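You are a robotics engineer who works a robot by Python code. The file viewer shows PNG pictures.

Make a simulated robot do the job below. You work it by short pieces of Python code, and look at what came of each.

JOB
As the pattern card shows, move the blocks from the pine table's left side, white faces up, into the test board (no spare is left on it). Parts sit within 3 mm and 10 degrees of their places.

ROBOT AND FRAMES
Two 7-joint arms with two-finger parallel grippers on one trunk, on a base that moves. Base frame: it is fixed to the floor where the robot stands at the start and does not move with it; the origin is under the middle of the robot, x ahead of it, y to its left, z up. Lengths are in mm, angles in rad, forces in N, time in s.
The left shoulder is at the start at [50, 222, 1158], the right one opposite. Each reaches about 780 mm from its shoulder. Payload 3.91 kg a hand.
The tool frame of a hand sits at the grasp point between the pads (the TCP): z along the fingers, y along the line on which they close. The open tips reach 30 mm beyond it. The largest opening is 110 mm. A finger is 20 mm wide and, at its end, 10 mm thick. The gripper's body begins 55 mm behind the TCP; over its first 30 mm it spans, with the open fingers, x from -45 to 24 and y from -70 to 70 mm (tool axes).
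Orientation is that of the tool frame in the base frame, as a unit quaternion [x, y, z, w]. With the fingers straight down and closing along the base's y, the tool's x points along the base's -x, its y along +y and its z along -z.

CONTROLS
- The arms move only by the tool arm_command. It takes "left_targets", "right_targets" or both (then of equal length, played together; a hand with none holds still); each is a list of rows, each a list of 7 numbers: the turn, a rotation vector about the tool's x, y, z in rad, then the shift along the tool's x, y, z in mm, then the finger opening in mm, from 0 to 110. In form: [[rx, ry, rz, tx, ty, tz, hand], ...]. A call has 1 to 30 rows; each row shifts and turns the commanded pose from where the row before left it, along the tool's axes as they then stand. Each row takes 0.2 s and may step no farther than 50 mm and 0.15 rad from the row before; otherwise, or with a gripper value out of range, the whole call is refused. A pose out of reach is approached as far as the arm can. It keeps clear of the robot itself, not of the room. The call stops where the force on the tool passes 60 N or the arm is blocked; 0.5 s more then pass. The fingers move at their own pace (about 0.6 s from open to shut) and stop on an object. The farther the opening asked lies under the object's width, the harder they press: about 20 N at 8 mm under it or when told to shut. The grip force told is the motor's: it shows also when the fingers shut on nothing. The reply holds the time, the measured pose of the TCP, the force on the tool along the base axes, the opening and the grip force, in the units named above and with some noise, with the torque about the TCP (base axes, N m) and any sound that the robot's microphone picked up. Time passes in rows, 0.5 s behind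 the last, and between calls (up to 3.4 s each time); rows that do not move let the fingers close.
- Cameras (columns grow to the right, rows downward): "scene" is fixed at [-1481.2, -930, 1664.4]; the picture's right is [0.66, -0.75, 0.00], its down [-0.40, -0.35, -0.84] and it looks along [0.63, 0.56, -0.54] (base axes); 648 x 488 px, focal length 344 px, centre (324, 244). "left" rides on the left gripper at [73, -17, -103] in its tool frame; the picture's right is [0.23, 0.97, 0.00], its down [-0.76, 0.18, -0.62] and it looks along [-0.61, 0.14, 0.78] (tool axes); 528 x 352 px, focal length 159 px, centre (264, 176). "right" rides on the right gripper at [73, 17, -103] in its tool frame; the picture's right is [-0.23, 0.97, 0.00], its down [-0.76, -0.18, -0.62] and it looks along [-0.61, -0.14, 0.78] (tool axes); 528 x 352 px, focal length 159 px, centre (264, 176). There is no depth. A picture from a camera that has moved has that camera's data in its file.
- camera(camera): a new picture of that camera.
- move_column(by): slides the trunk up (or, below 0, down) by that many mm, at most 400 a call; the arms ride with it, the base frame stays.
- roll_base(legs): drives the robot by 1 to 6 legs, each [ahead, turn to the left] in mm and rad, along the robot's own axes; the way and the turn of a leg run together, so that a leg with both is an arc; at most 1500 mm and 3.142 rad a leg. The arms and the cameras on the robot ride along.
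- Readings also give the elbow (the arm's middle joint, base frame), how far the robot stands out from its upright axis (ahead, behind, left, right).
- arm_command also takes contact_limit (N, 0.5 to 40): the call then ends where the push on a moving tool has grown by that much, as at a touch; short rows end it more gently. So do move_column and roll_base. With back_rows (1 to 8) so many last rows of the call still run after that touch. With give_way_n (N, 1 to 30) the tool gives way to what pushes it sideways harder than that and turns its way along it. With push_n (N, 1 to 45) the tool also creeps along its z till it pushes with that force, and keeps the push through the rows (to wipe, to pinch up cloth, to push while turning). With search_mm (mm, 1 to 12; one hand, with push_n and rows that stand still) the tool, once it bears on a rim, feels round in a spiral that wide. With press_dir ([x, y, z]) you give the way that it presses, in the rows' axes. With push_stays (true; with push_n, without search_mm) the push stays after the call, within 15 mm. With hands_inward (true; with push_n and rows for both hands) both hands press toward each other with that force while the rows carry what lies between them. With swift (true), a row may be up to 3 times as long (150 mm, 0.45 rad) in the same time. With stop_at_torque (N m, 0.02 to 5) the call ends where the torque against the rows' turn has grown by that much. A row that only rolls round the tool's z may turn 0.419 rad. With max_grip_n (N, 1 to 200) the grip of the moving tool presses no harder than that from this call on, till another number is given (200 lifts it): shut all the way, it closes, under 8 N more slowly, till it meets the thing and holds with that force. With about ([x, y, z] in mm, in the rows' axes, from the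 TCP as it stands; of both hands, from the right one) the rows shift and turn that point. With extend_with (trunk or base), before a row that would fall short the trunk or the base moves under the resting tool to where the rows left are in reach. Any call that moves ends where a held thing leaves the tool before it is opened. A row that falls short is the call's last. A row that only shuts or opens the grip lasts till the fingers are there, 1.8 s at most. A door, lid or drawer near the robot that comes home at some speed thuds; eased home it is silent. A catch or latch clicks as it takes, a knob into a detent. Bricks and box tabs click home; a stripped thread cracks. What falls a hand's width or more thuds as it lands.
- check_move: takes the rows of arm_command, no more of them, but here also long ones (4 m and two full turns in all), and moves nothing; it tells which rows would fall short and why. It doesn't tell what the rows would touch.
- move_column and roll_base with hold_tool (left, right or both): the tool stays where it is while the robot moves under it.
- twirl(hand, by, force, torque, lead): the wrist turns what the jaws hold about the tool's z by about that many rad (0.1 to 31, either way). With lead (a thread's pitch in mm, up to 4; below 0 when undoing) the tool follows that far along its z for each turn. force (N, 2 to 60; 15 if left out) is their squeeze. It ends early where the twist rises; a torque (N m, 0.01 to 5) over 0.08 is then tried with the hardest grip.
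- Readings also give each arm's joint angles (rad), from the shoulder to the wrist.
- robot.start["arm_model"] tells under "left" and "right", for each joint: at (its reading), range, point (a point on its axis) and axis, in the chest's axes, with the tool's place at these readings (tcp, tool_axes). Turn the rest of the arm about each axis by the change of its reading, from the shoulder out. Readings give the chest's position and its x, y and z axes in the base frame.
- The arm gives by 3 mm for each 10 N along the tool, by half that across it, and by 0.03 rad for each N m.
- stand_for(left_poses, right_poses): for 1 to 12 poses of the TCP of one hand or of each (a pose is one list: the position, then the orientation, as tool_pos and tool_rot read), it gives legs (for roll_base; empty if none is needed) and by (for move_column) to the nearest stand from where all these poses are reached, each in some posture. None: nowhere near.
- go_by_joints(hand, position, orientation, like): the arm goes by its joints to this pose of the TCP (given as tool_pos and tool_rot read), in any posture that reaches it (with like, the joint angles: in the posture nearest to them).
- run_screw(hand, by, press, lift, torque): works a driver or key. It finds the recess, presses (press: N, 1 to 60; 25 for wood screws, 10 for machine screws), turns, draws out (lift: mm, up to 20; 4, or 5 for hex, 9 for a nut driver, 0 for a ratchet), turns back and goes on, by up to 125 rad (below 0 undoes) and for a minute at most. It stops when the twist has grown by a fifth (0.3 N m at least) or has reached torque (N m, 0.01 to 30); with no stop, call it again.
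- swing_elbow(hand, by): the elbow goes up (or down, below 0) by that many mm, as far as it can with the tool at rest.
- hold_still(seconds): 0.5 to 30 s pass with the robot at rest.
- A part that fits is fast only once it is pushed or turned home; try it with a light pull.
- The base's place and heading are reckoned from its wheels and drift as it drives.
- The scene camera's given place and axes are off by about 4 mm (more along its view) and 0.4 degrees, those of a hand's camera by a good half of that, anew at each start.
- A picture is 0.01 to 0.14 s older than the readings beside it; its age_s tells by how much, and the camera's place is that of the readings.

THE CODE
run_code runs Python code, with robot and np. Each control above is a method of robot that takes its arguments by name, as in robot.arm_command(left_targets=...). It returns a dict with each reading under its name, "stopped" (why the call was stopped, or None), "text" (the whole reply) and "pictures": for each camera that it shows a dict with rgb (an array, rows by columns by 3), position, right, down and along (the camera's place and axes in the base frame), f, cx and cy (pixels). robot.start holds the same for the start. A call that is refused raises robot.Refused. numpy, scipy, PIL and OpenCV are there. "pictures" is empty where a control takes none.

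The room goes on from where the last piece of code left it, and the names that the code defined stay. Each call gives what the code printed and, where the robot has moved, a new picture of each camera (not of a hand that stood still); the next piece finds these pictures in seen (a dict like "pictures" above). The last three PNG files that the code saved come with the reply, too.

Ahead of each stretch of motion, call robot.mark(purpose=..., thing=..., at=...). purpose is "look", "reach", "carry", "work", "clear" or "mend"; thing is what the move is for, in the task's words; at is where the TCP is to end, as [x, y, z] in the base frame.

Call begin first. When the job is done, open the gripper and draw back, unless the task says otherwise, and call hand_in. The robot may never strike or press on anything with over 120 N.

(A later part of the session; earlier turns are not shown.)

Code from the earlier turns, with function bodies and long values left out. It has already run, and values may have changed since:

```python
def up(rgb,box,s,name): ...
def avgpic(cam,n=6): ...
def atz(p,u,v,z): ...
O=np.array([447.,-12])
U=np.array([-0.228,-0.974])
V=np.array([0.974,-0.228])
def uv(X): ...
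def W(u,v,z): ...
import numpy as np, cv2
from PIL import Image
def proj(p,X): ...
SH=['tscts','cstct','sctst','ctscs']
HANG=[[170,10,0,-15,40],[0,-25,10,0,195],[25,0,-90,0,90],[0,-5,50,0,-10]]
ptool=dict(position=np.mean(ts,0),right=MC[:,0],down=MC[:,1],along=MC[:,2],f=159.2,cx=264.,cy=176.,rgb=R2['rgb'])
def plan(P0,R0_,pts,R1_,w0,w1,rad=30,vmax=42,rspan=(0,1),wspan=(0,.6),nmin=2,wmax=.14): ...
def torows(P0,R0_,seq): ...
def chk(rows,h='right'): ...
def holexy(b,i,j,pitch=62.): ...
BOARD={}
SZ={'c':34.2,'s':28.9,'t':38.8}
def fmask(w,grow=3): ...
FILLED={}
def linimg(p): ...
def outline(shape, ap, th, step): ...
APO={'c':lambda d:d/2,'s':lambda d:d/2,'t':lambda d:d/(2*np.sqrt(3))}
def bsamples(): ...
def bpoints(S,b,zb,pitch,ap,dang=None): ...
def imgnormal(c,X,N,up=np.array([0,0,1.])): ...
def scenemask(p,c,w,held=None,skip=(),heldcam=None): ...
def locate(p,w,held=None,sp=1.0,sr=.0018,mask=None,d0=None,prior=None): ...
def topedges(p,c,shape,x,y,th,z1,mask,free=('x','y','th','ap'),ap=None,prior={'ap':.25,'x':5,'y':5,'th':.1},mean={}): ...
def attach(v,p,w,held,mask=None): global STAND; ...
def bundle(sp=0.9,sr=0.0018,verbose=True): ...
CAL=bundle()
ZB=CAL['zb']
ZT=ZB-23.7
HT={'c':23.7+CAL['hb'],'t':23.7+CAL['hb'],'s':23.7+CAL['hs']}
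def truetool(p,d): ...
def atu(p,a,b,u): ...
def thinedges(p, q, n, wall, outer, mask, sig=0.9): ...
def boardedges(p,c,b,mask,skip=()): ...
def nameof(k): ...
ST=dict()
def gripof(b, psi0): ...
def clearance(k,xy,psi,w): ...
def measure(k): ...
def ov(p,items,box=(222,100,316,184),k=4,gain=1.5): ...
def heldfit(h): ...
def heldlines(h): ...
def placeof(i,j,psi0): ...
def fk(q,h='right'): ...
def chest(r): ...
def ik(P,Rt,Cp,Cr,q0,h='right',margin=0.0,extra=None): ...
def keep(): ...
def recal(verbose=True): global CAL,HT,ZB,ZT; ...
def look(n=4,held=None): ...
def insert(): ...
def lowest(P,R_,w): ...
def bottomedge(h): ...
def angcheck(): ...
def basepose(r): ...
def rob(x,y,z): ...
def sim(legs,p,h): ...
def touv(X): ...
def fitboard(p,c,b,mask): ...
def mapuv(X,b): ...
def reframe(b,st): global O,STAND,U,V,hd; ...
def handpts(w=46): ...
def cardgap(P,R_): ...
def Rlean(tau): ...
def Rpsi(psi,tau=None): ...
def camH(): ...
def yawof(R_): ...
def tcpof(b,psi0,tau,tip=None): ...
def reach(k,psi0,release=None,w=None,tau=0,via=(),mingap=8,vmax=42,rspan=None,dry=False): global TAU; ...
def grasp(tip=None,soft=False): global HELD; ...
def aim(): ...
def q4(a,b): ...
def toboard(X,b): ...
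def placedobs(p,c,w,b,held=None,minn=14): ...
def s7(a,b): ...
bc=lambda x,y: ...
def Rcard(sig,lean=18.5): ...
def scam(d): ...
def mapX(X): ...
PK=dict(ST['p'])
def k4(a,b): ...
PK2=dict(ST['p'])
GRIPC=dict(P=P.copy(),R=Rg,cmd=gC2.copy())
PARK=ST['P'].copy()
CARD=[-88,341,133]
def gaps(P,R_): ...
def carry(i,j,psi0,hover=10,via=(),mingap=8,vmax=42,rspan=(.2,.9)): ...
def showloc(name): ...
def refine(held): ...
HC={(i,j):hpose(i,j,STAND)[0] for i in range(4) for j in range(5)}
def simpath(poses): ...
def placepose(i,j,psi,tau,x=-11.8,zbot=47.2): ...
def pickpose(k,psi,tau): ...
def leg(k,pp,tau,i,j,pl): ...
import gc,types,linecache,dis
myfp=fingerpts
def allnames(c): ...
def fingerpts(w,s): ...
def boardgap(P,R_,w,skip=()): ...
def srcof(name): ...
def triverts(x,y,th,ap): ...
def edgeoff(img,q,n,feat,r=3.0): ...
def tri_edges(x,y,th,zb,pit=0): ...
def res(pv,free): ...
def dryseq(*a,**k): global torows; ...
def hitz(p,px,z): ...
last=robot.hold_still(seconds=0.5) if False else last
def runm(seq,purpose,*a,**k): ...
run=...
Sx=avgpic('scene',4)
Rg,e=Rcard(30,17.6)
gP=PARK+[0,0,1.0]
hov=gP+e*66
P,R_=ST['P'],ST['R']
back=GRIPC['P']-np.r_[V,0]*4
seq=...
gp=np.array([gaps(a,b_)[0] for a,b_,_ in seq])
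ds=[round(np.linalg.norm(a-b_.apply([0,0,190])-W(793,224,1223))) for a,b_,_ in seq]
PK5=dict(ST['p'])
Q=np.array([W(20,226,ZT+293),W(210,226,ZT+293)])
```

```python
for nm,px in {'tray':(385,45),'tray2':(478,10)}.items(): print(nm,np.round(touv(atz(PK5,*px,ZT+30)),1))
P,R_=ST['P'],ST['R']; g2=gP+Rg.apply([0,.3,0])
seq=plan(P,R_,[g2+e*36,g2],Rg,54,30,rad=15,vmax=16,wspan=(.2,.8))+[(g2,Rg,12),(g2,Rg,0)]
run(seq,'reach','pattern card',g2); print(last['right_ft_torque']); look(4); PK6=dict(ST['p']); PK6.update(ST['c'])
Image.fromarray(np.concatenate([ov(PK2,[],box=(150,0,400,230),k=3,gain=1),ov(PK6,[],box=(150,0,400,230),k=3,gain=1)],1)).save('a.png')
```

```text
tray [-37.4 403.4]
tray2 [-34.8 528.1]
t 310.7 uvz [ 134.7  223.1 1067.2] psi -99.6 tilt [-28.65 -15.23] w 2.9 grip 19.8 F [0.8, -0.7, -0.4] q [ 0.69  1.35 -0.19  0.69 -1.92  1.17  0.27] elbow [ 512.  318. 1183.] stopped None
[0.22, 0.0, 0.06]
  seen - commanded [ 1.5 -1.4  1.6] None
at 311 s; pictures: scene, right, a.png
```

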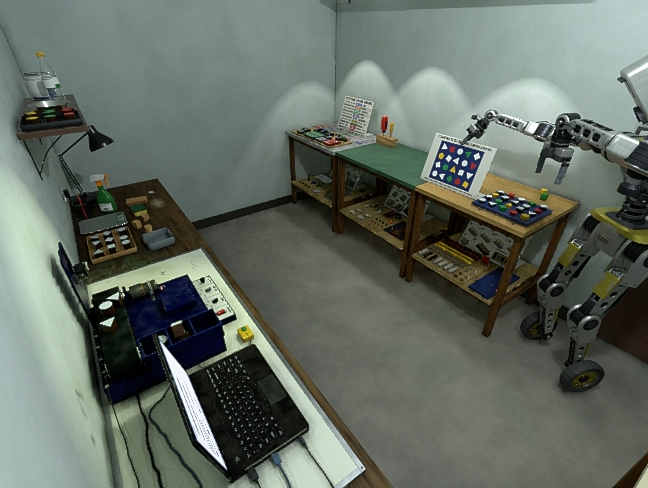

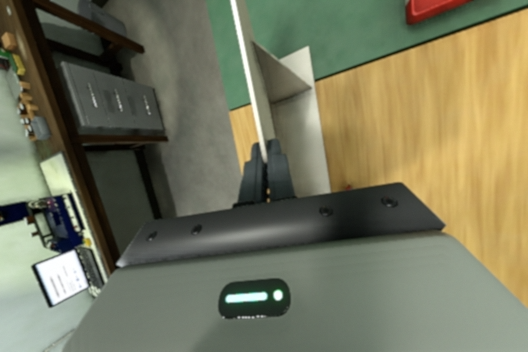

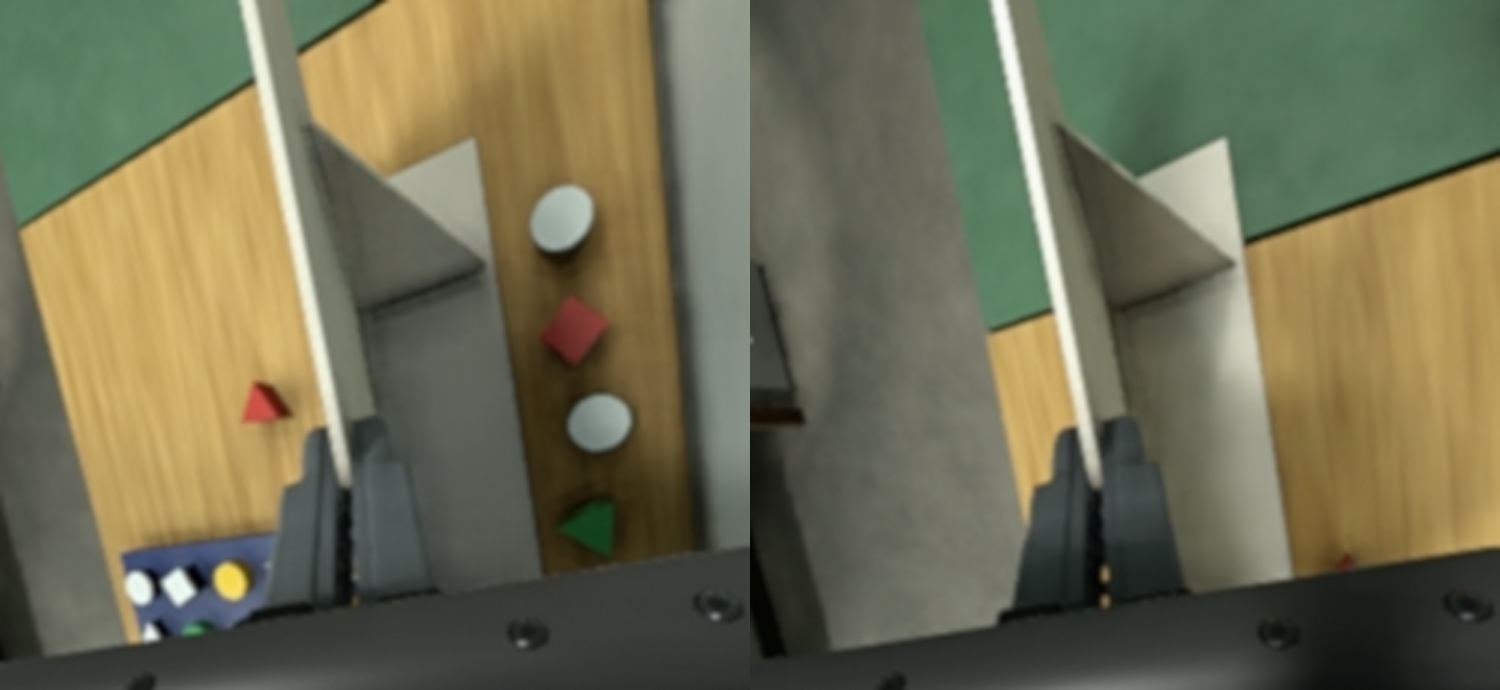

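```python
P,R_=ST['P'],ST['R']; back=GRIPC['P']-np.r_[V,0]*5; back[2]=P[2]
seq=plan(P,R_,[P+[0,0,72],back+[0,0,72]-np.r_[V,0]*6,back+[0,0,12]],Rg,0,0,rad=20,vmax=26)
print(len(seq),[round(gaps(a,b_)[1]) for a,b_,_ in seq][-8:],[uv(a).tolist() for a,_,_ in seq][:8])
assert chk(torows(P,R_,seq+[(back-[0,0,4],Rg,0)]))
run(seq,'carry','pattern card',back); print(last['right_ft_torque']); look(4); PK7=dict(ST['p']); PK7.update(ST['c'])
Image.fromarray(np.concatenate([ov(PK2,[],box=(150,0,400,230),k=3,gain=1),ov(PK7,[],box=(150,0,400,230),k=3,gain=1)],1)).save('a.png')
Sx=avgpic('scene',3); up(Sx['rgb'],(400,110,590,240),6,'b.png')
```

```text
24 [49, 31, 22, 21, 19, 19, 18, 18] [[135.0, 223.0, 1068.0], [135.0, 223.0, 1073.0], [135.0, 223.0, 1082.0], [135.0, 223.0, 1094.0], [135.0, 223.0, 1110.0], [136.0, 224.0, 1129.0], [147.0, 239.0, 1138.0], [163.0, 259.0, 1138.0]]
t 316.1 uvz [ 323.5  467.9 1077.5] psi -100.3 tilt [-28.5  -14.88] w 2.8 grip 19.7 F [0.2, 0.7, -2.6] q [ 1.22  2.4  -1.6   1.4  -0.91  0.84 -0.07] elbow [ 701.  499. 1294.] stopped None
[-0.06, -0.09, 0.01]
  seen - commanded [ 0.4 -2.4  0.3] 24
at 316 s; pictures: scene, right, a.png, b.png
```

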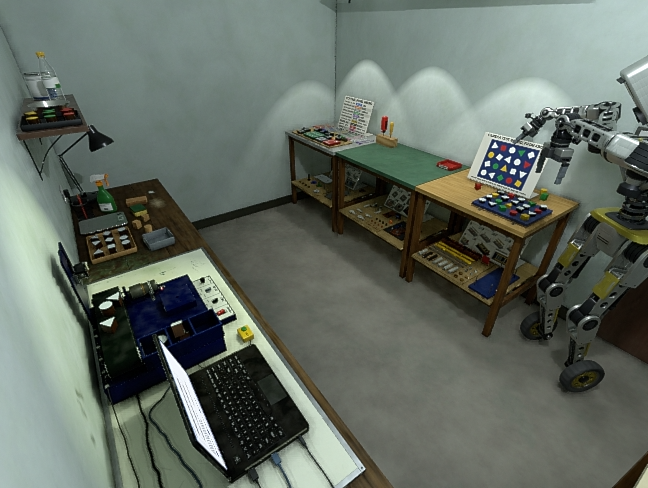

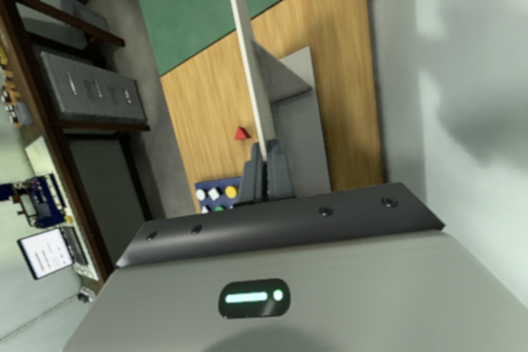

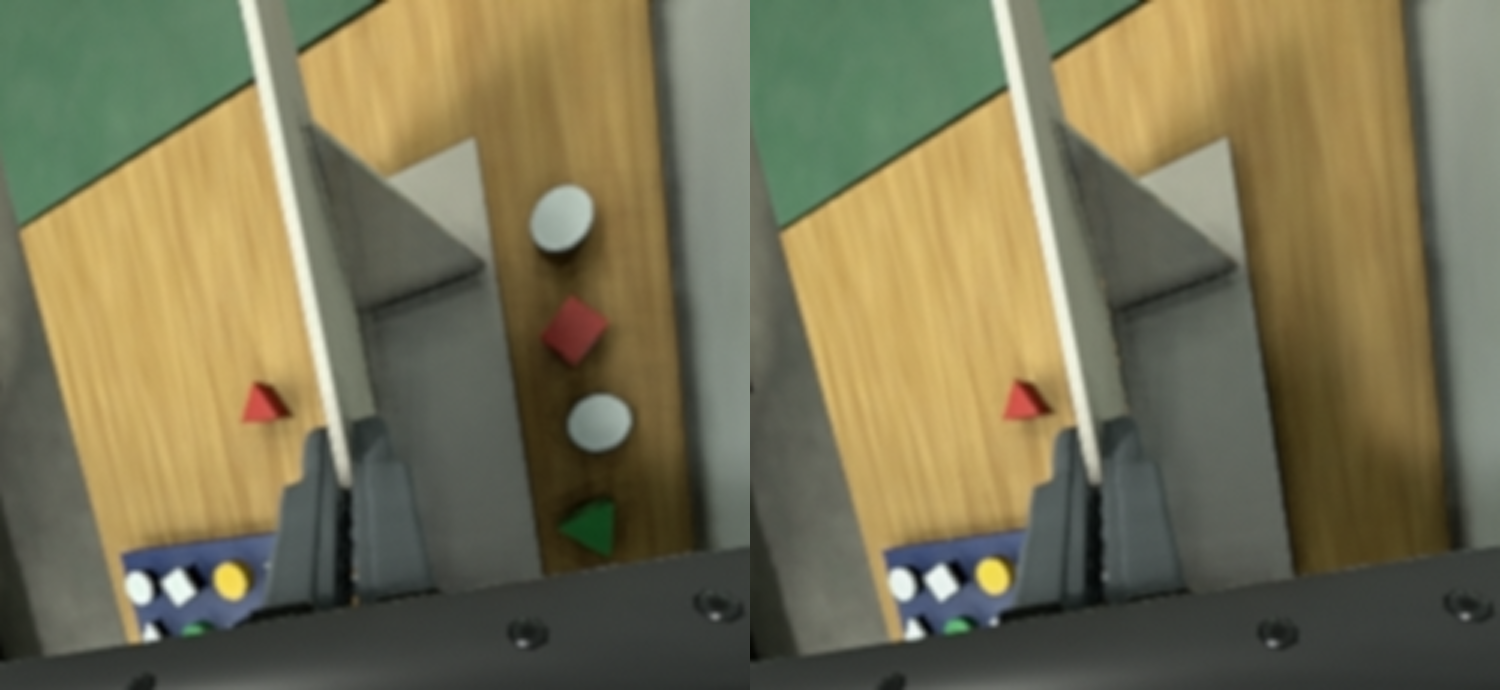

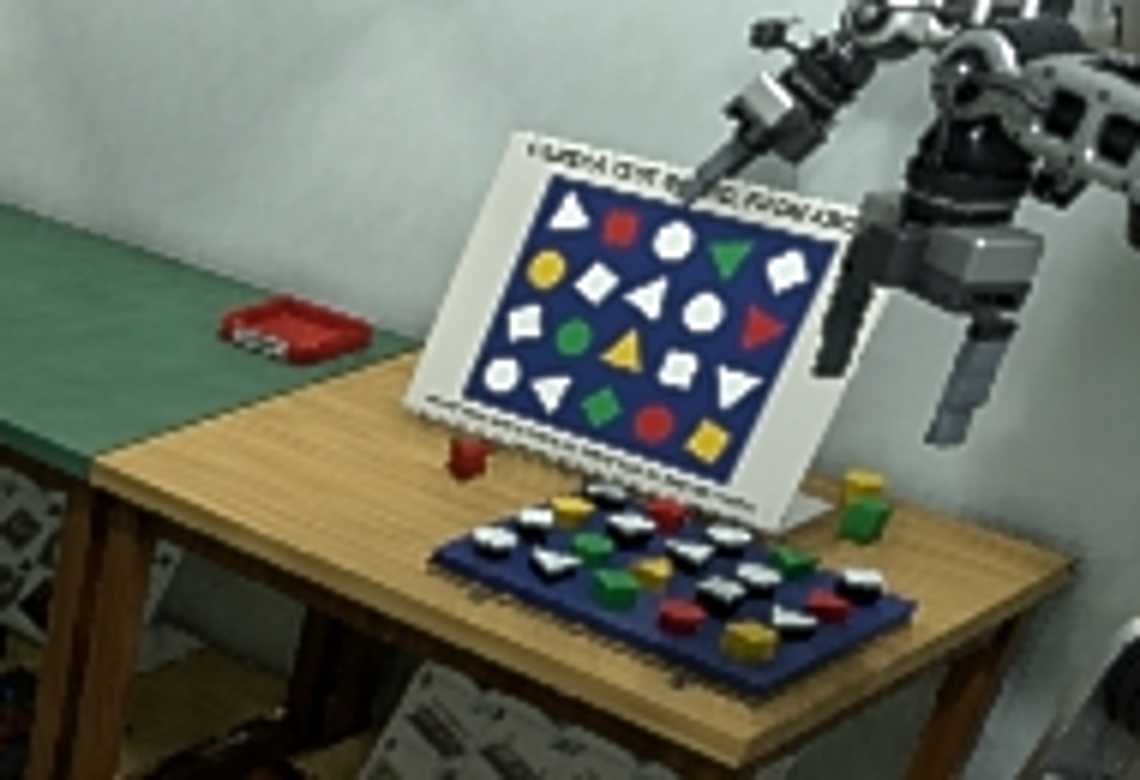

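```python
P,R_=ST['P'],ST['R']
seq=[(np.r_[P[:2],z],Rg,0) for z in np.linspace(P[2],back[2]-4,6)[1:]]
run(seq,'carry','pattern card',back,contact_limit=3.5); look(4); print(np.round(ST['P']-back,1),last['right_ft_torque'],last['right_wrist_force'])
CARD=[100,529,379]
P,R_=ST['P'],ST['R']
for nm,d in (('e*45',e*45),('mix',e*25+np.array([0,0,25.])),('up',np.array([0,0,55.]))): print(nm,np.round(gaps(P+d,Rg)))
```

```text
t 317.8 uvz [ 322.3  467.1 1067.4] psi -99.9 tilt [-28.83 -15.2 ] w 2.8 grip 19.7 F [-0.1, -0.8, -1.7] q [ 1.24  2.39 -1.64  1.39 -0.91  0.82 -0.09] elbow [ 699.  503. 1286.] stopped stopped in row 5 (right hand): the force on the tool changed by as much as was asked; the commanded pose now lies on the row's line, as far along as the tool got
[-0.7 -0.2  0.3] [0.06, -0.07, 0.03] [-0.1, -0.8, -1.7]
e*45 [  8.   5. 337.]
mix [  2.  11. 343.]
up [  6.  18. 349.]
at 318 s; pictures: scene, right
```

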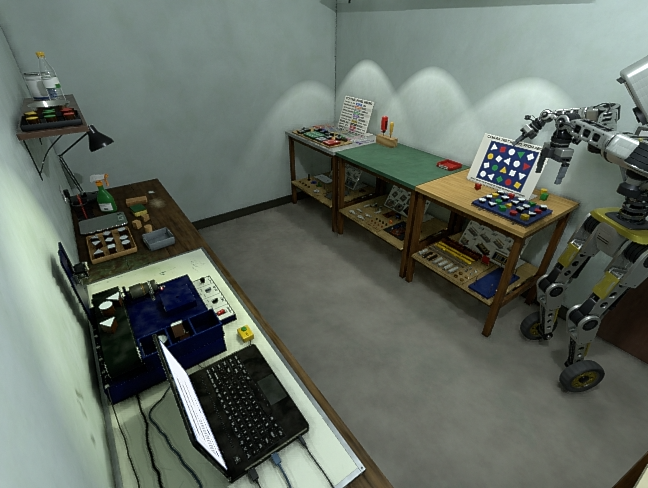

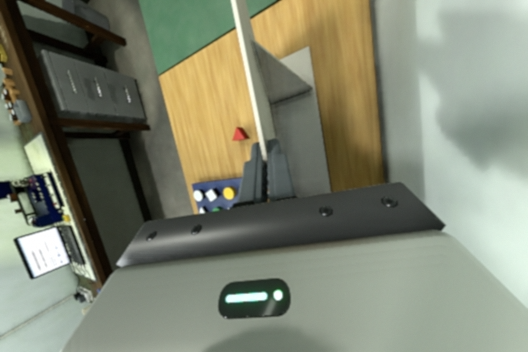

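```python
def camat(P_,Rr):
    return dict(position=P_+Rr.apply(ptool['position']),right=Rr.apply(ptool['right']),down=Rr.apply(ptool['down']),along=Rr.apply(ptool['along']),f=159.2,cx=264,cy=176)
Xs=np.array([np.r_[HC[k],ZB+20] for k in sorted(HC)])
best=[]
for w_ in (56,80,110):
  m=cv2.erode(fmask(w_).astype(np.uint8),np.ones((15,15),np.uint8))
  for u_ in (460,490,520,550):
    for v_ in (160,190,220,250):
      for z_ in (1010,1050):
        for tau in (0,-10):
            q=proj(camat(W(u_,v_,z_),Rpsi(-95,tau)),Xs); ok=[(10<a<518 and 10<b<340 and m[int(b),int(a)]>0) for a,b in q]
            best.append((sum(ok),-z_,w_,u_,v_,tau))
best.sort(reverse=True); print(best[:14])
```

```text
[(np.int64(20), -1050, 110, 520, 220, -10), (np.int64(20), -1050, 110, 520, 190, -10), (np.int64(20), -1050, 110, 490, 220, 0), (np.int64(20), -1050, 110, 490, 220, -10), (np.int64(20), -1050, 110, 490, 190, 0), (np.int64(20), -1050, 110, 490, 190, -10), (np.int64(20), -1050, 110, 460, 220, 0), (np.int64(20), -1050, 110, 460, 190, 0), (np.int64(19), -1010, 110, 520, 190, -10), (np.int64(19), -1010, 110, 490, 220, 0), (np.int64(19), -1010, 110, 490, 190, 0), (np.int64(19), -1010, 110, 460, 220, 0), (np.int64(19), -1010, 110, 460, 190, 0), (np.int64(19), -1050, 110, 550, 220, -10)]
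at 318 s; pictures: none, as the robot has not moved
```

```python
P,R_=ST['P'],ST['R']; fin=W(485,205,1050); Rf=Rpsi(-95,0); Vv3=np.r_[V,0]
seq=[(P,R_,52)]+plan(P,R_,[P+e*20,P+[0,0,92]+Vv3*3,W(370,350,1160),fin],Rf,52,110,rad=32,rspan=(.35,.95),wspan=(.45,.9),vmax=40)
def tipsrel(a,b_,w_):
    X=a+b_.apply(myfp(w_)); u=(X[:,:2]-O)@U; v=(X[:,:2]-O)@V; h=X[:,2]-ZT
    n_=(v-(471+(h-293)*np.tan(np.radians(17.6))))*np.cos(np.radians(17.6)); s_=np.maximum((h-293)*.953+(v-471)*.302,0); return round(float(np.hypot(n_,s_).min()))
print([(tipsrel(a,b_,w_),round(gaps(a,b_)[1])) for a,b_,w_ in seq], [round(np.linalg.norm(a-b_.apply([0,0,190])-W(793,224,1223))) for a,b_,_ in seq][-5:])
assert min(tipsrel(*s_) for s_ in seq)>10 and min(gaps(a,b_)[1] for a,b_,_ in seq)>9 and chk(torows(P,R_,seq))
run(seq,'clear','pattern card',fin); look(8)
PF=dict(ST['p']); PF.update(ST['c']); Image.fromarray(cv2.resize(PF['rgb'][0:260,110:430].astype(np.uint8),None,fx=4,fy=4,interpolation=cv2.INTER_CUBIC)).save('a.png')
Sx=avgpic('scene',8); up(Sx['rgb'],(400,110,590,240),6,'b.png')
```

```text
[(18, 18), (22, 17), (22, 15), (18, 13), (24, 14), (44, 31), (54, 66), (78, 104), (100, 145), (115, 180), (126, 213), (143, 246), (155, 278), (164, 302), (169, 319), (173, 329), (175, 332)] [318, 313, 312, 311, 309]
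t 322.0 uvz [ 487.3  206.2 1050.1] psi -95.1 tilt [-0.17  0.15] w 109.8 grip 0.1 F [-0.7, 0.4, -0.8] q [ 0.61  2.24 -0.98  2.18 -1.24  1.08  1.17] elbow [ 626.  423. 1370.] stopped None
  seen - commanded [-0.6 -0.7 -1.3] 136
at 322 s; pictures: scene, right, a.png, b.png
```

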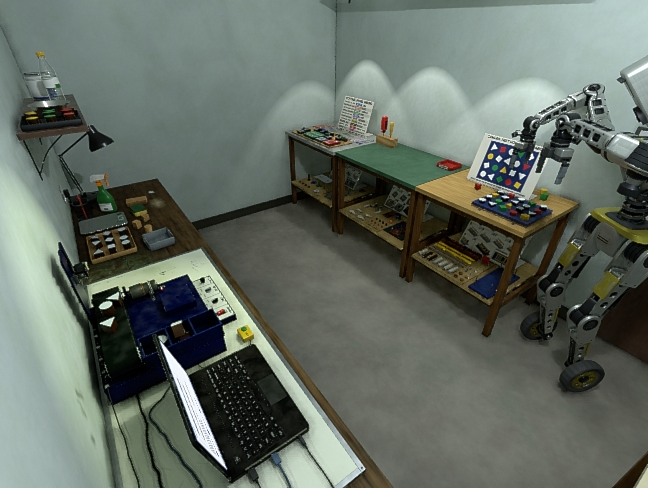

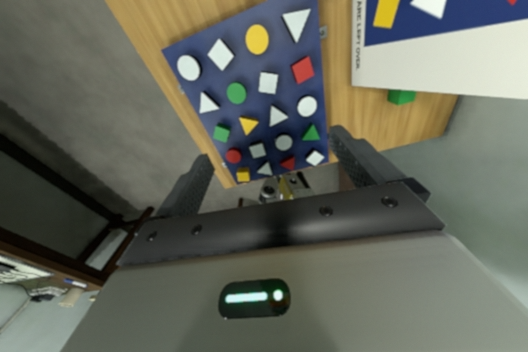

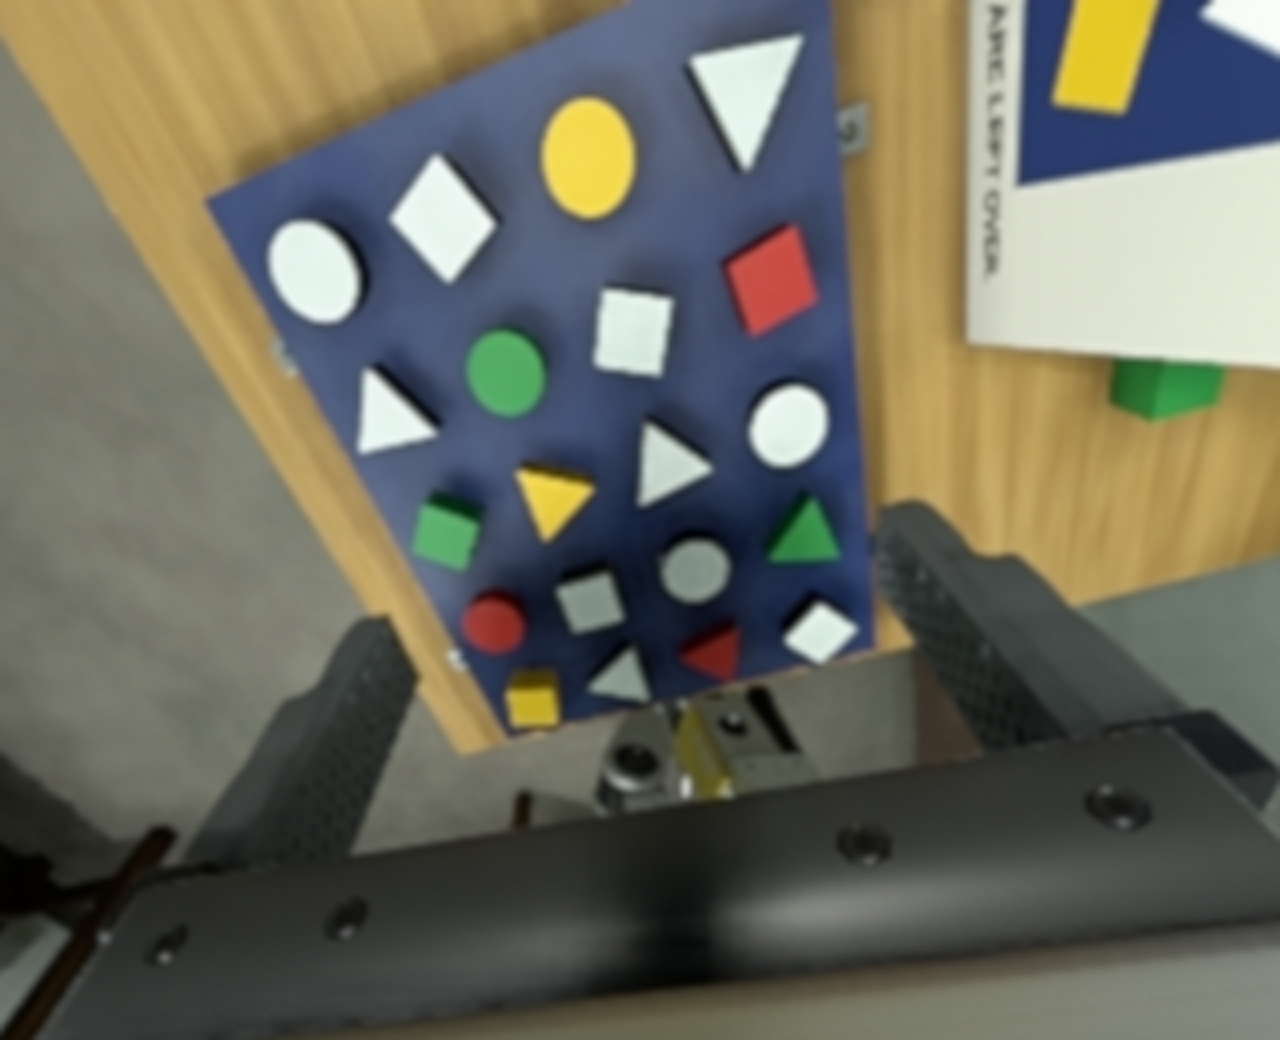

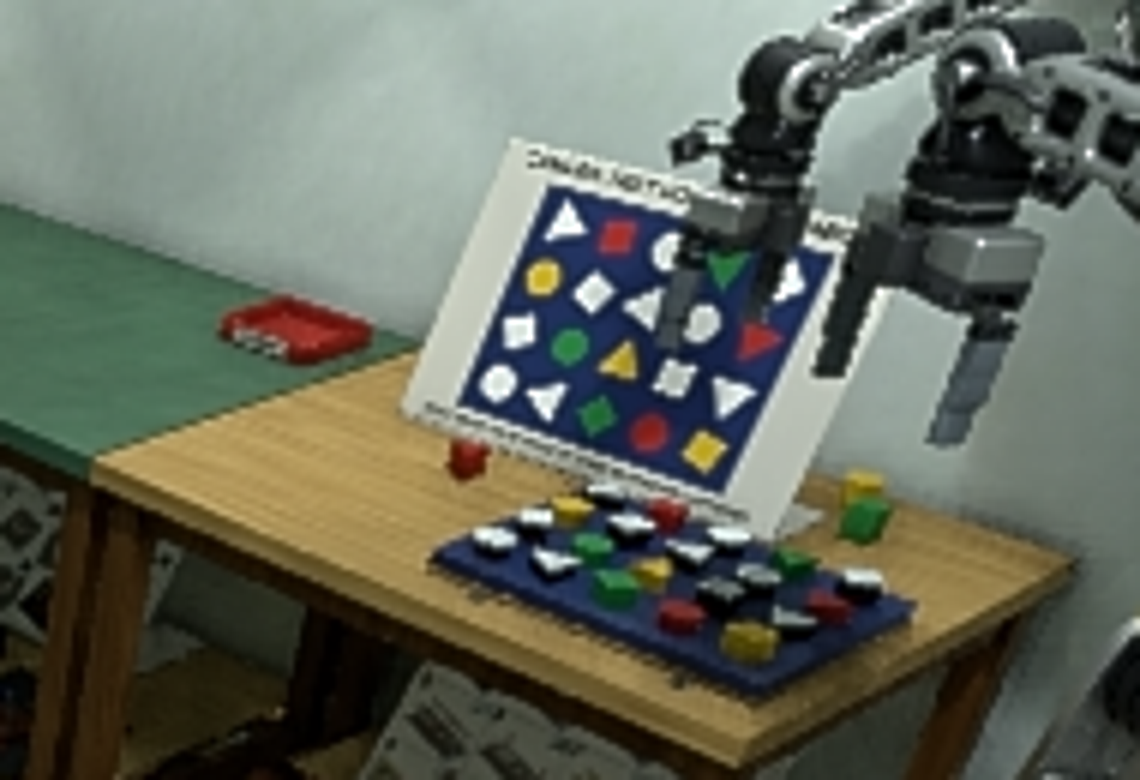

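```python
o=placedobs(ST['p'],ST['c'],110,BOARD[4],minn=8)
for k in sorted(FILLED): print(k,FILLED[k],SH[k[0]][k[1]],np.round(o[k],1) if k in o else None)
c=ST['c']; print('card BR',np.round(touv(atz(c,110+968/4,343/4,ZT)),1),np.round(touv(atz(c,110+968/4,1,ZT)),1))
us,vs=np.meshgrid(np.arange(350,700,.4),np.arange(335,35,-.4)); X=np.stack([O[0]+us*U[0]+vs*V[0],O[1]+us*U[1]+vs*V[1],0*us+ZB+21],-1)
q=proj(c,X.reshape(-1,3)).reshape(us.shape+(2,))-.5
Image.fromarray(cv2.remap(ST['p']['rgb'].astype(np.uint8),q[...,0].astype(np.float32),q[...,1].astype(np.float32),cv2.INTER_CUBIC)).save('a.png')
S0=robot.start['pictures']['scene']['rgb']; cr=lambda im:cv2.resize(np.asarray(im).astype(np.uint8)[110:240,400:590],None,fx=5,fy=5,interpolation=cv2.INTER_CUBIC)
Image.fromarray(np.concatenate([cr(S0),cr(Sx['rgb'])],0)).save('b.png')
Image.fromarray(np.concatenate([S0,Sx['rgb'].astype(np.uint8)],1)).save('c.png')
```

```text
(0, 0) wtri t None
(0, 1) rsq s None
(0, 2) wcylA c [ 0.3 -0.7  0.   0.6]
(0, 3) gtri t [-0.1  0.5 -0.2  0.3]
(0, 4) wsq4 s [-1.6 -0.2 -0.6  0.5]
(1, 0) ycyl c [0.5 0.3 0.  0.2]
(1, 1) wsq1 s [-0.  -0.2 -0.2  0.3]
(1, 2) wtri3 t None
(1, 3) wcylB c [0.3 0.  0.  0.5]
(1, 4) rtri t [-0.5 -0.5  0.6  0.2]
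(2, 0) wsq2 s None
(2, 1) gcyl c [-1.   0.5  0.   0.1]
(2, 2) ytri t [-0.6 -0.4 -0.2  0.4]
(2, 3) wsq3 s [-0.6 -0.2 -0.2  0.5]
(2, 4) wtri2 t None
(3, 0) wcyl c [0.  0.2 0.  0.4]
(3, 1) wtri1 t [-0.5  0.1 -0.1  0.5]
(3, 2) gsq s [-0.4  0.2  0.4  0.1]
(3, 3) rcyl c [-1.2 -0.2  0.  -0.1]
(3, 4) ysq s None
card BR [527.3 377.9] [402.2 376.2]
at 322 s; pictures: a.png, b.png, c.png
```

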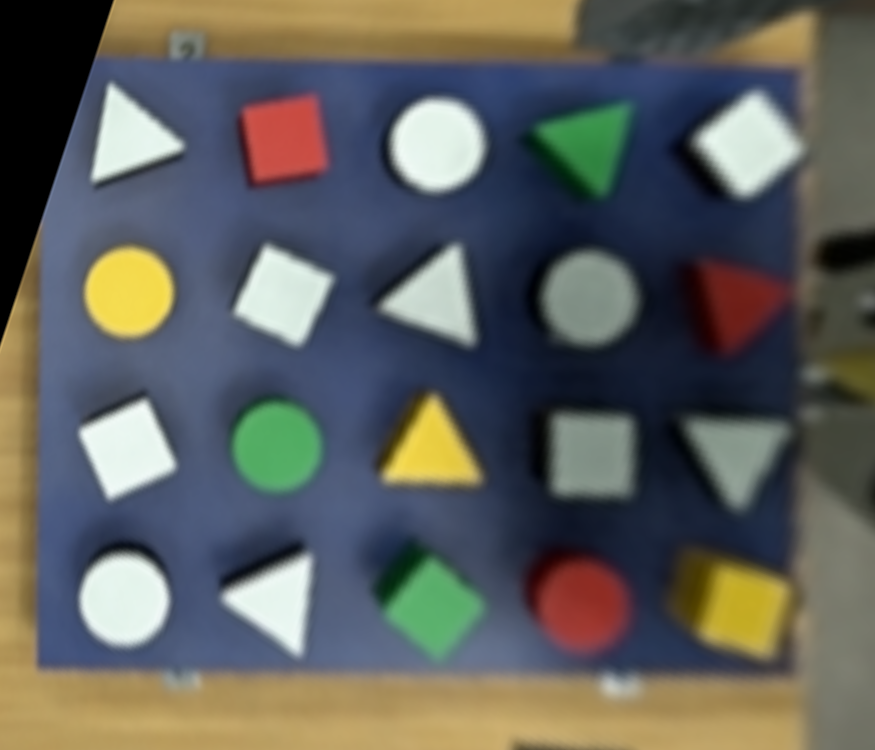

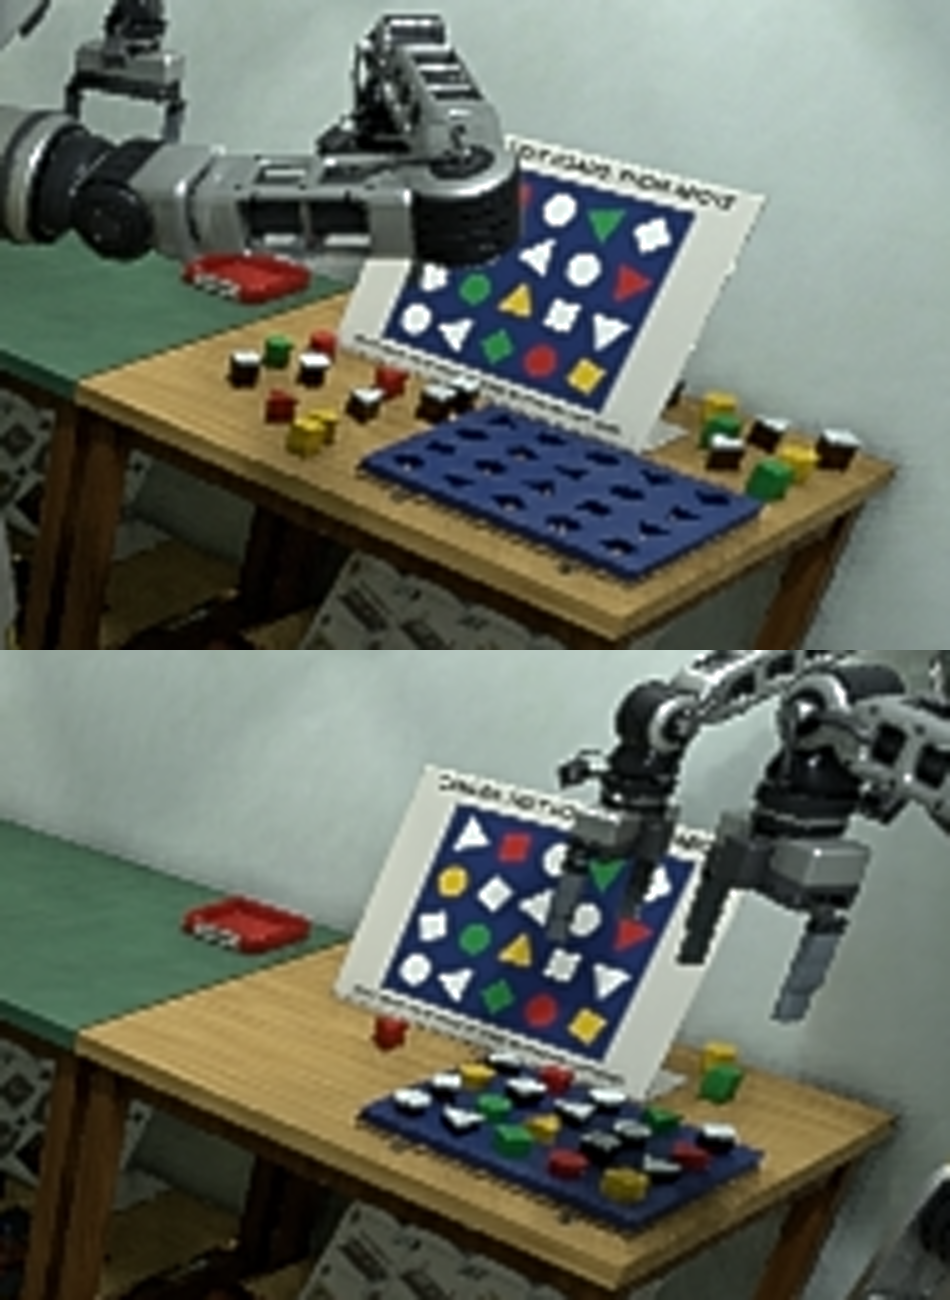

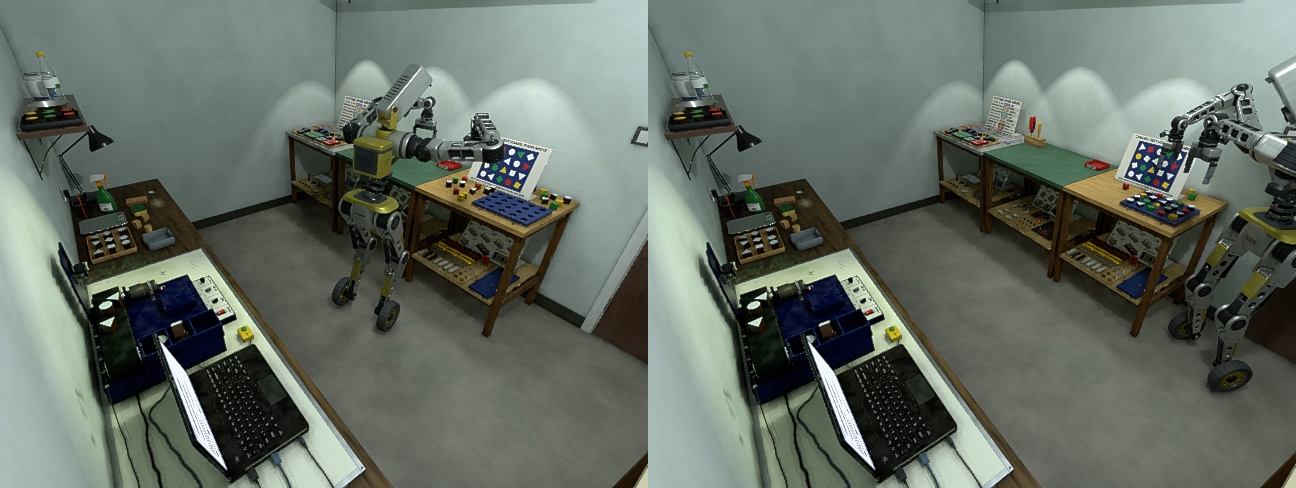

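```python
b=BOARD[4]; p=ST['p']; c=ST['c']
for (i,j) in [k for k in sorted(FILLED) if k not in o]:
    s=SH[i][j]; xy=holexy(b,i,j,CAL['pitch']); th=b[2]+np.radians(HANG[i][j]); z=ZB-14+HT[s]
    t=topedges(p,c,s,xy[0],xy[1],th,z,fmask(110),ap=APO[s](SZ[s])+.3,prior={'ap':.25,'x':2,'y':2,'th':.05})
    print((i,j),FILLED[i,j],None if not t else (np.round(toboard([t['x'],t['y']],b)-toboard(xy,b),1),round(np.degrees(t['th']-th),1),t['n'],round(t['rms'],2)))
```

```text
(0, 0) wtri (array([-0.3,  0.9]), np.float64(0.6), 37, 0.05)
(0, 1) rsq (array([-0.3, -0.4]), np.float64(0.3), 30, 0.02)
(1, 2) wtri3 (array([0.8, 0.1]), np.float64(0.0), 16, 0.02)
(2, 0) wsq2 (array([0.9, 0.1]), np.float64(-0.2), 30, 0.02)
(2, 4) wtri2 (array([-1.3, -0.5]), np.float64(-0.5), 22, 0.05)
(3, 4) ysq (array([-1. ,  0.8]), np.float64(0.0), 18, 0.03)
at 322 s; pictures: none, as the robot has not moved
```

Request:
hand_in()

```text
Handed in.
```

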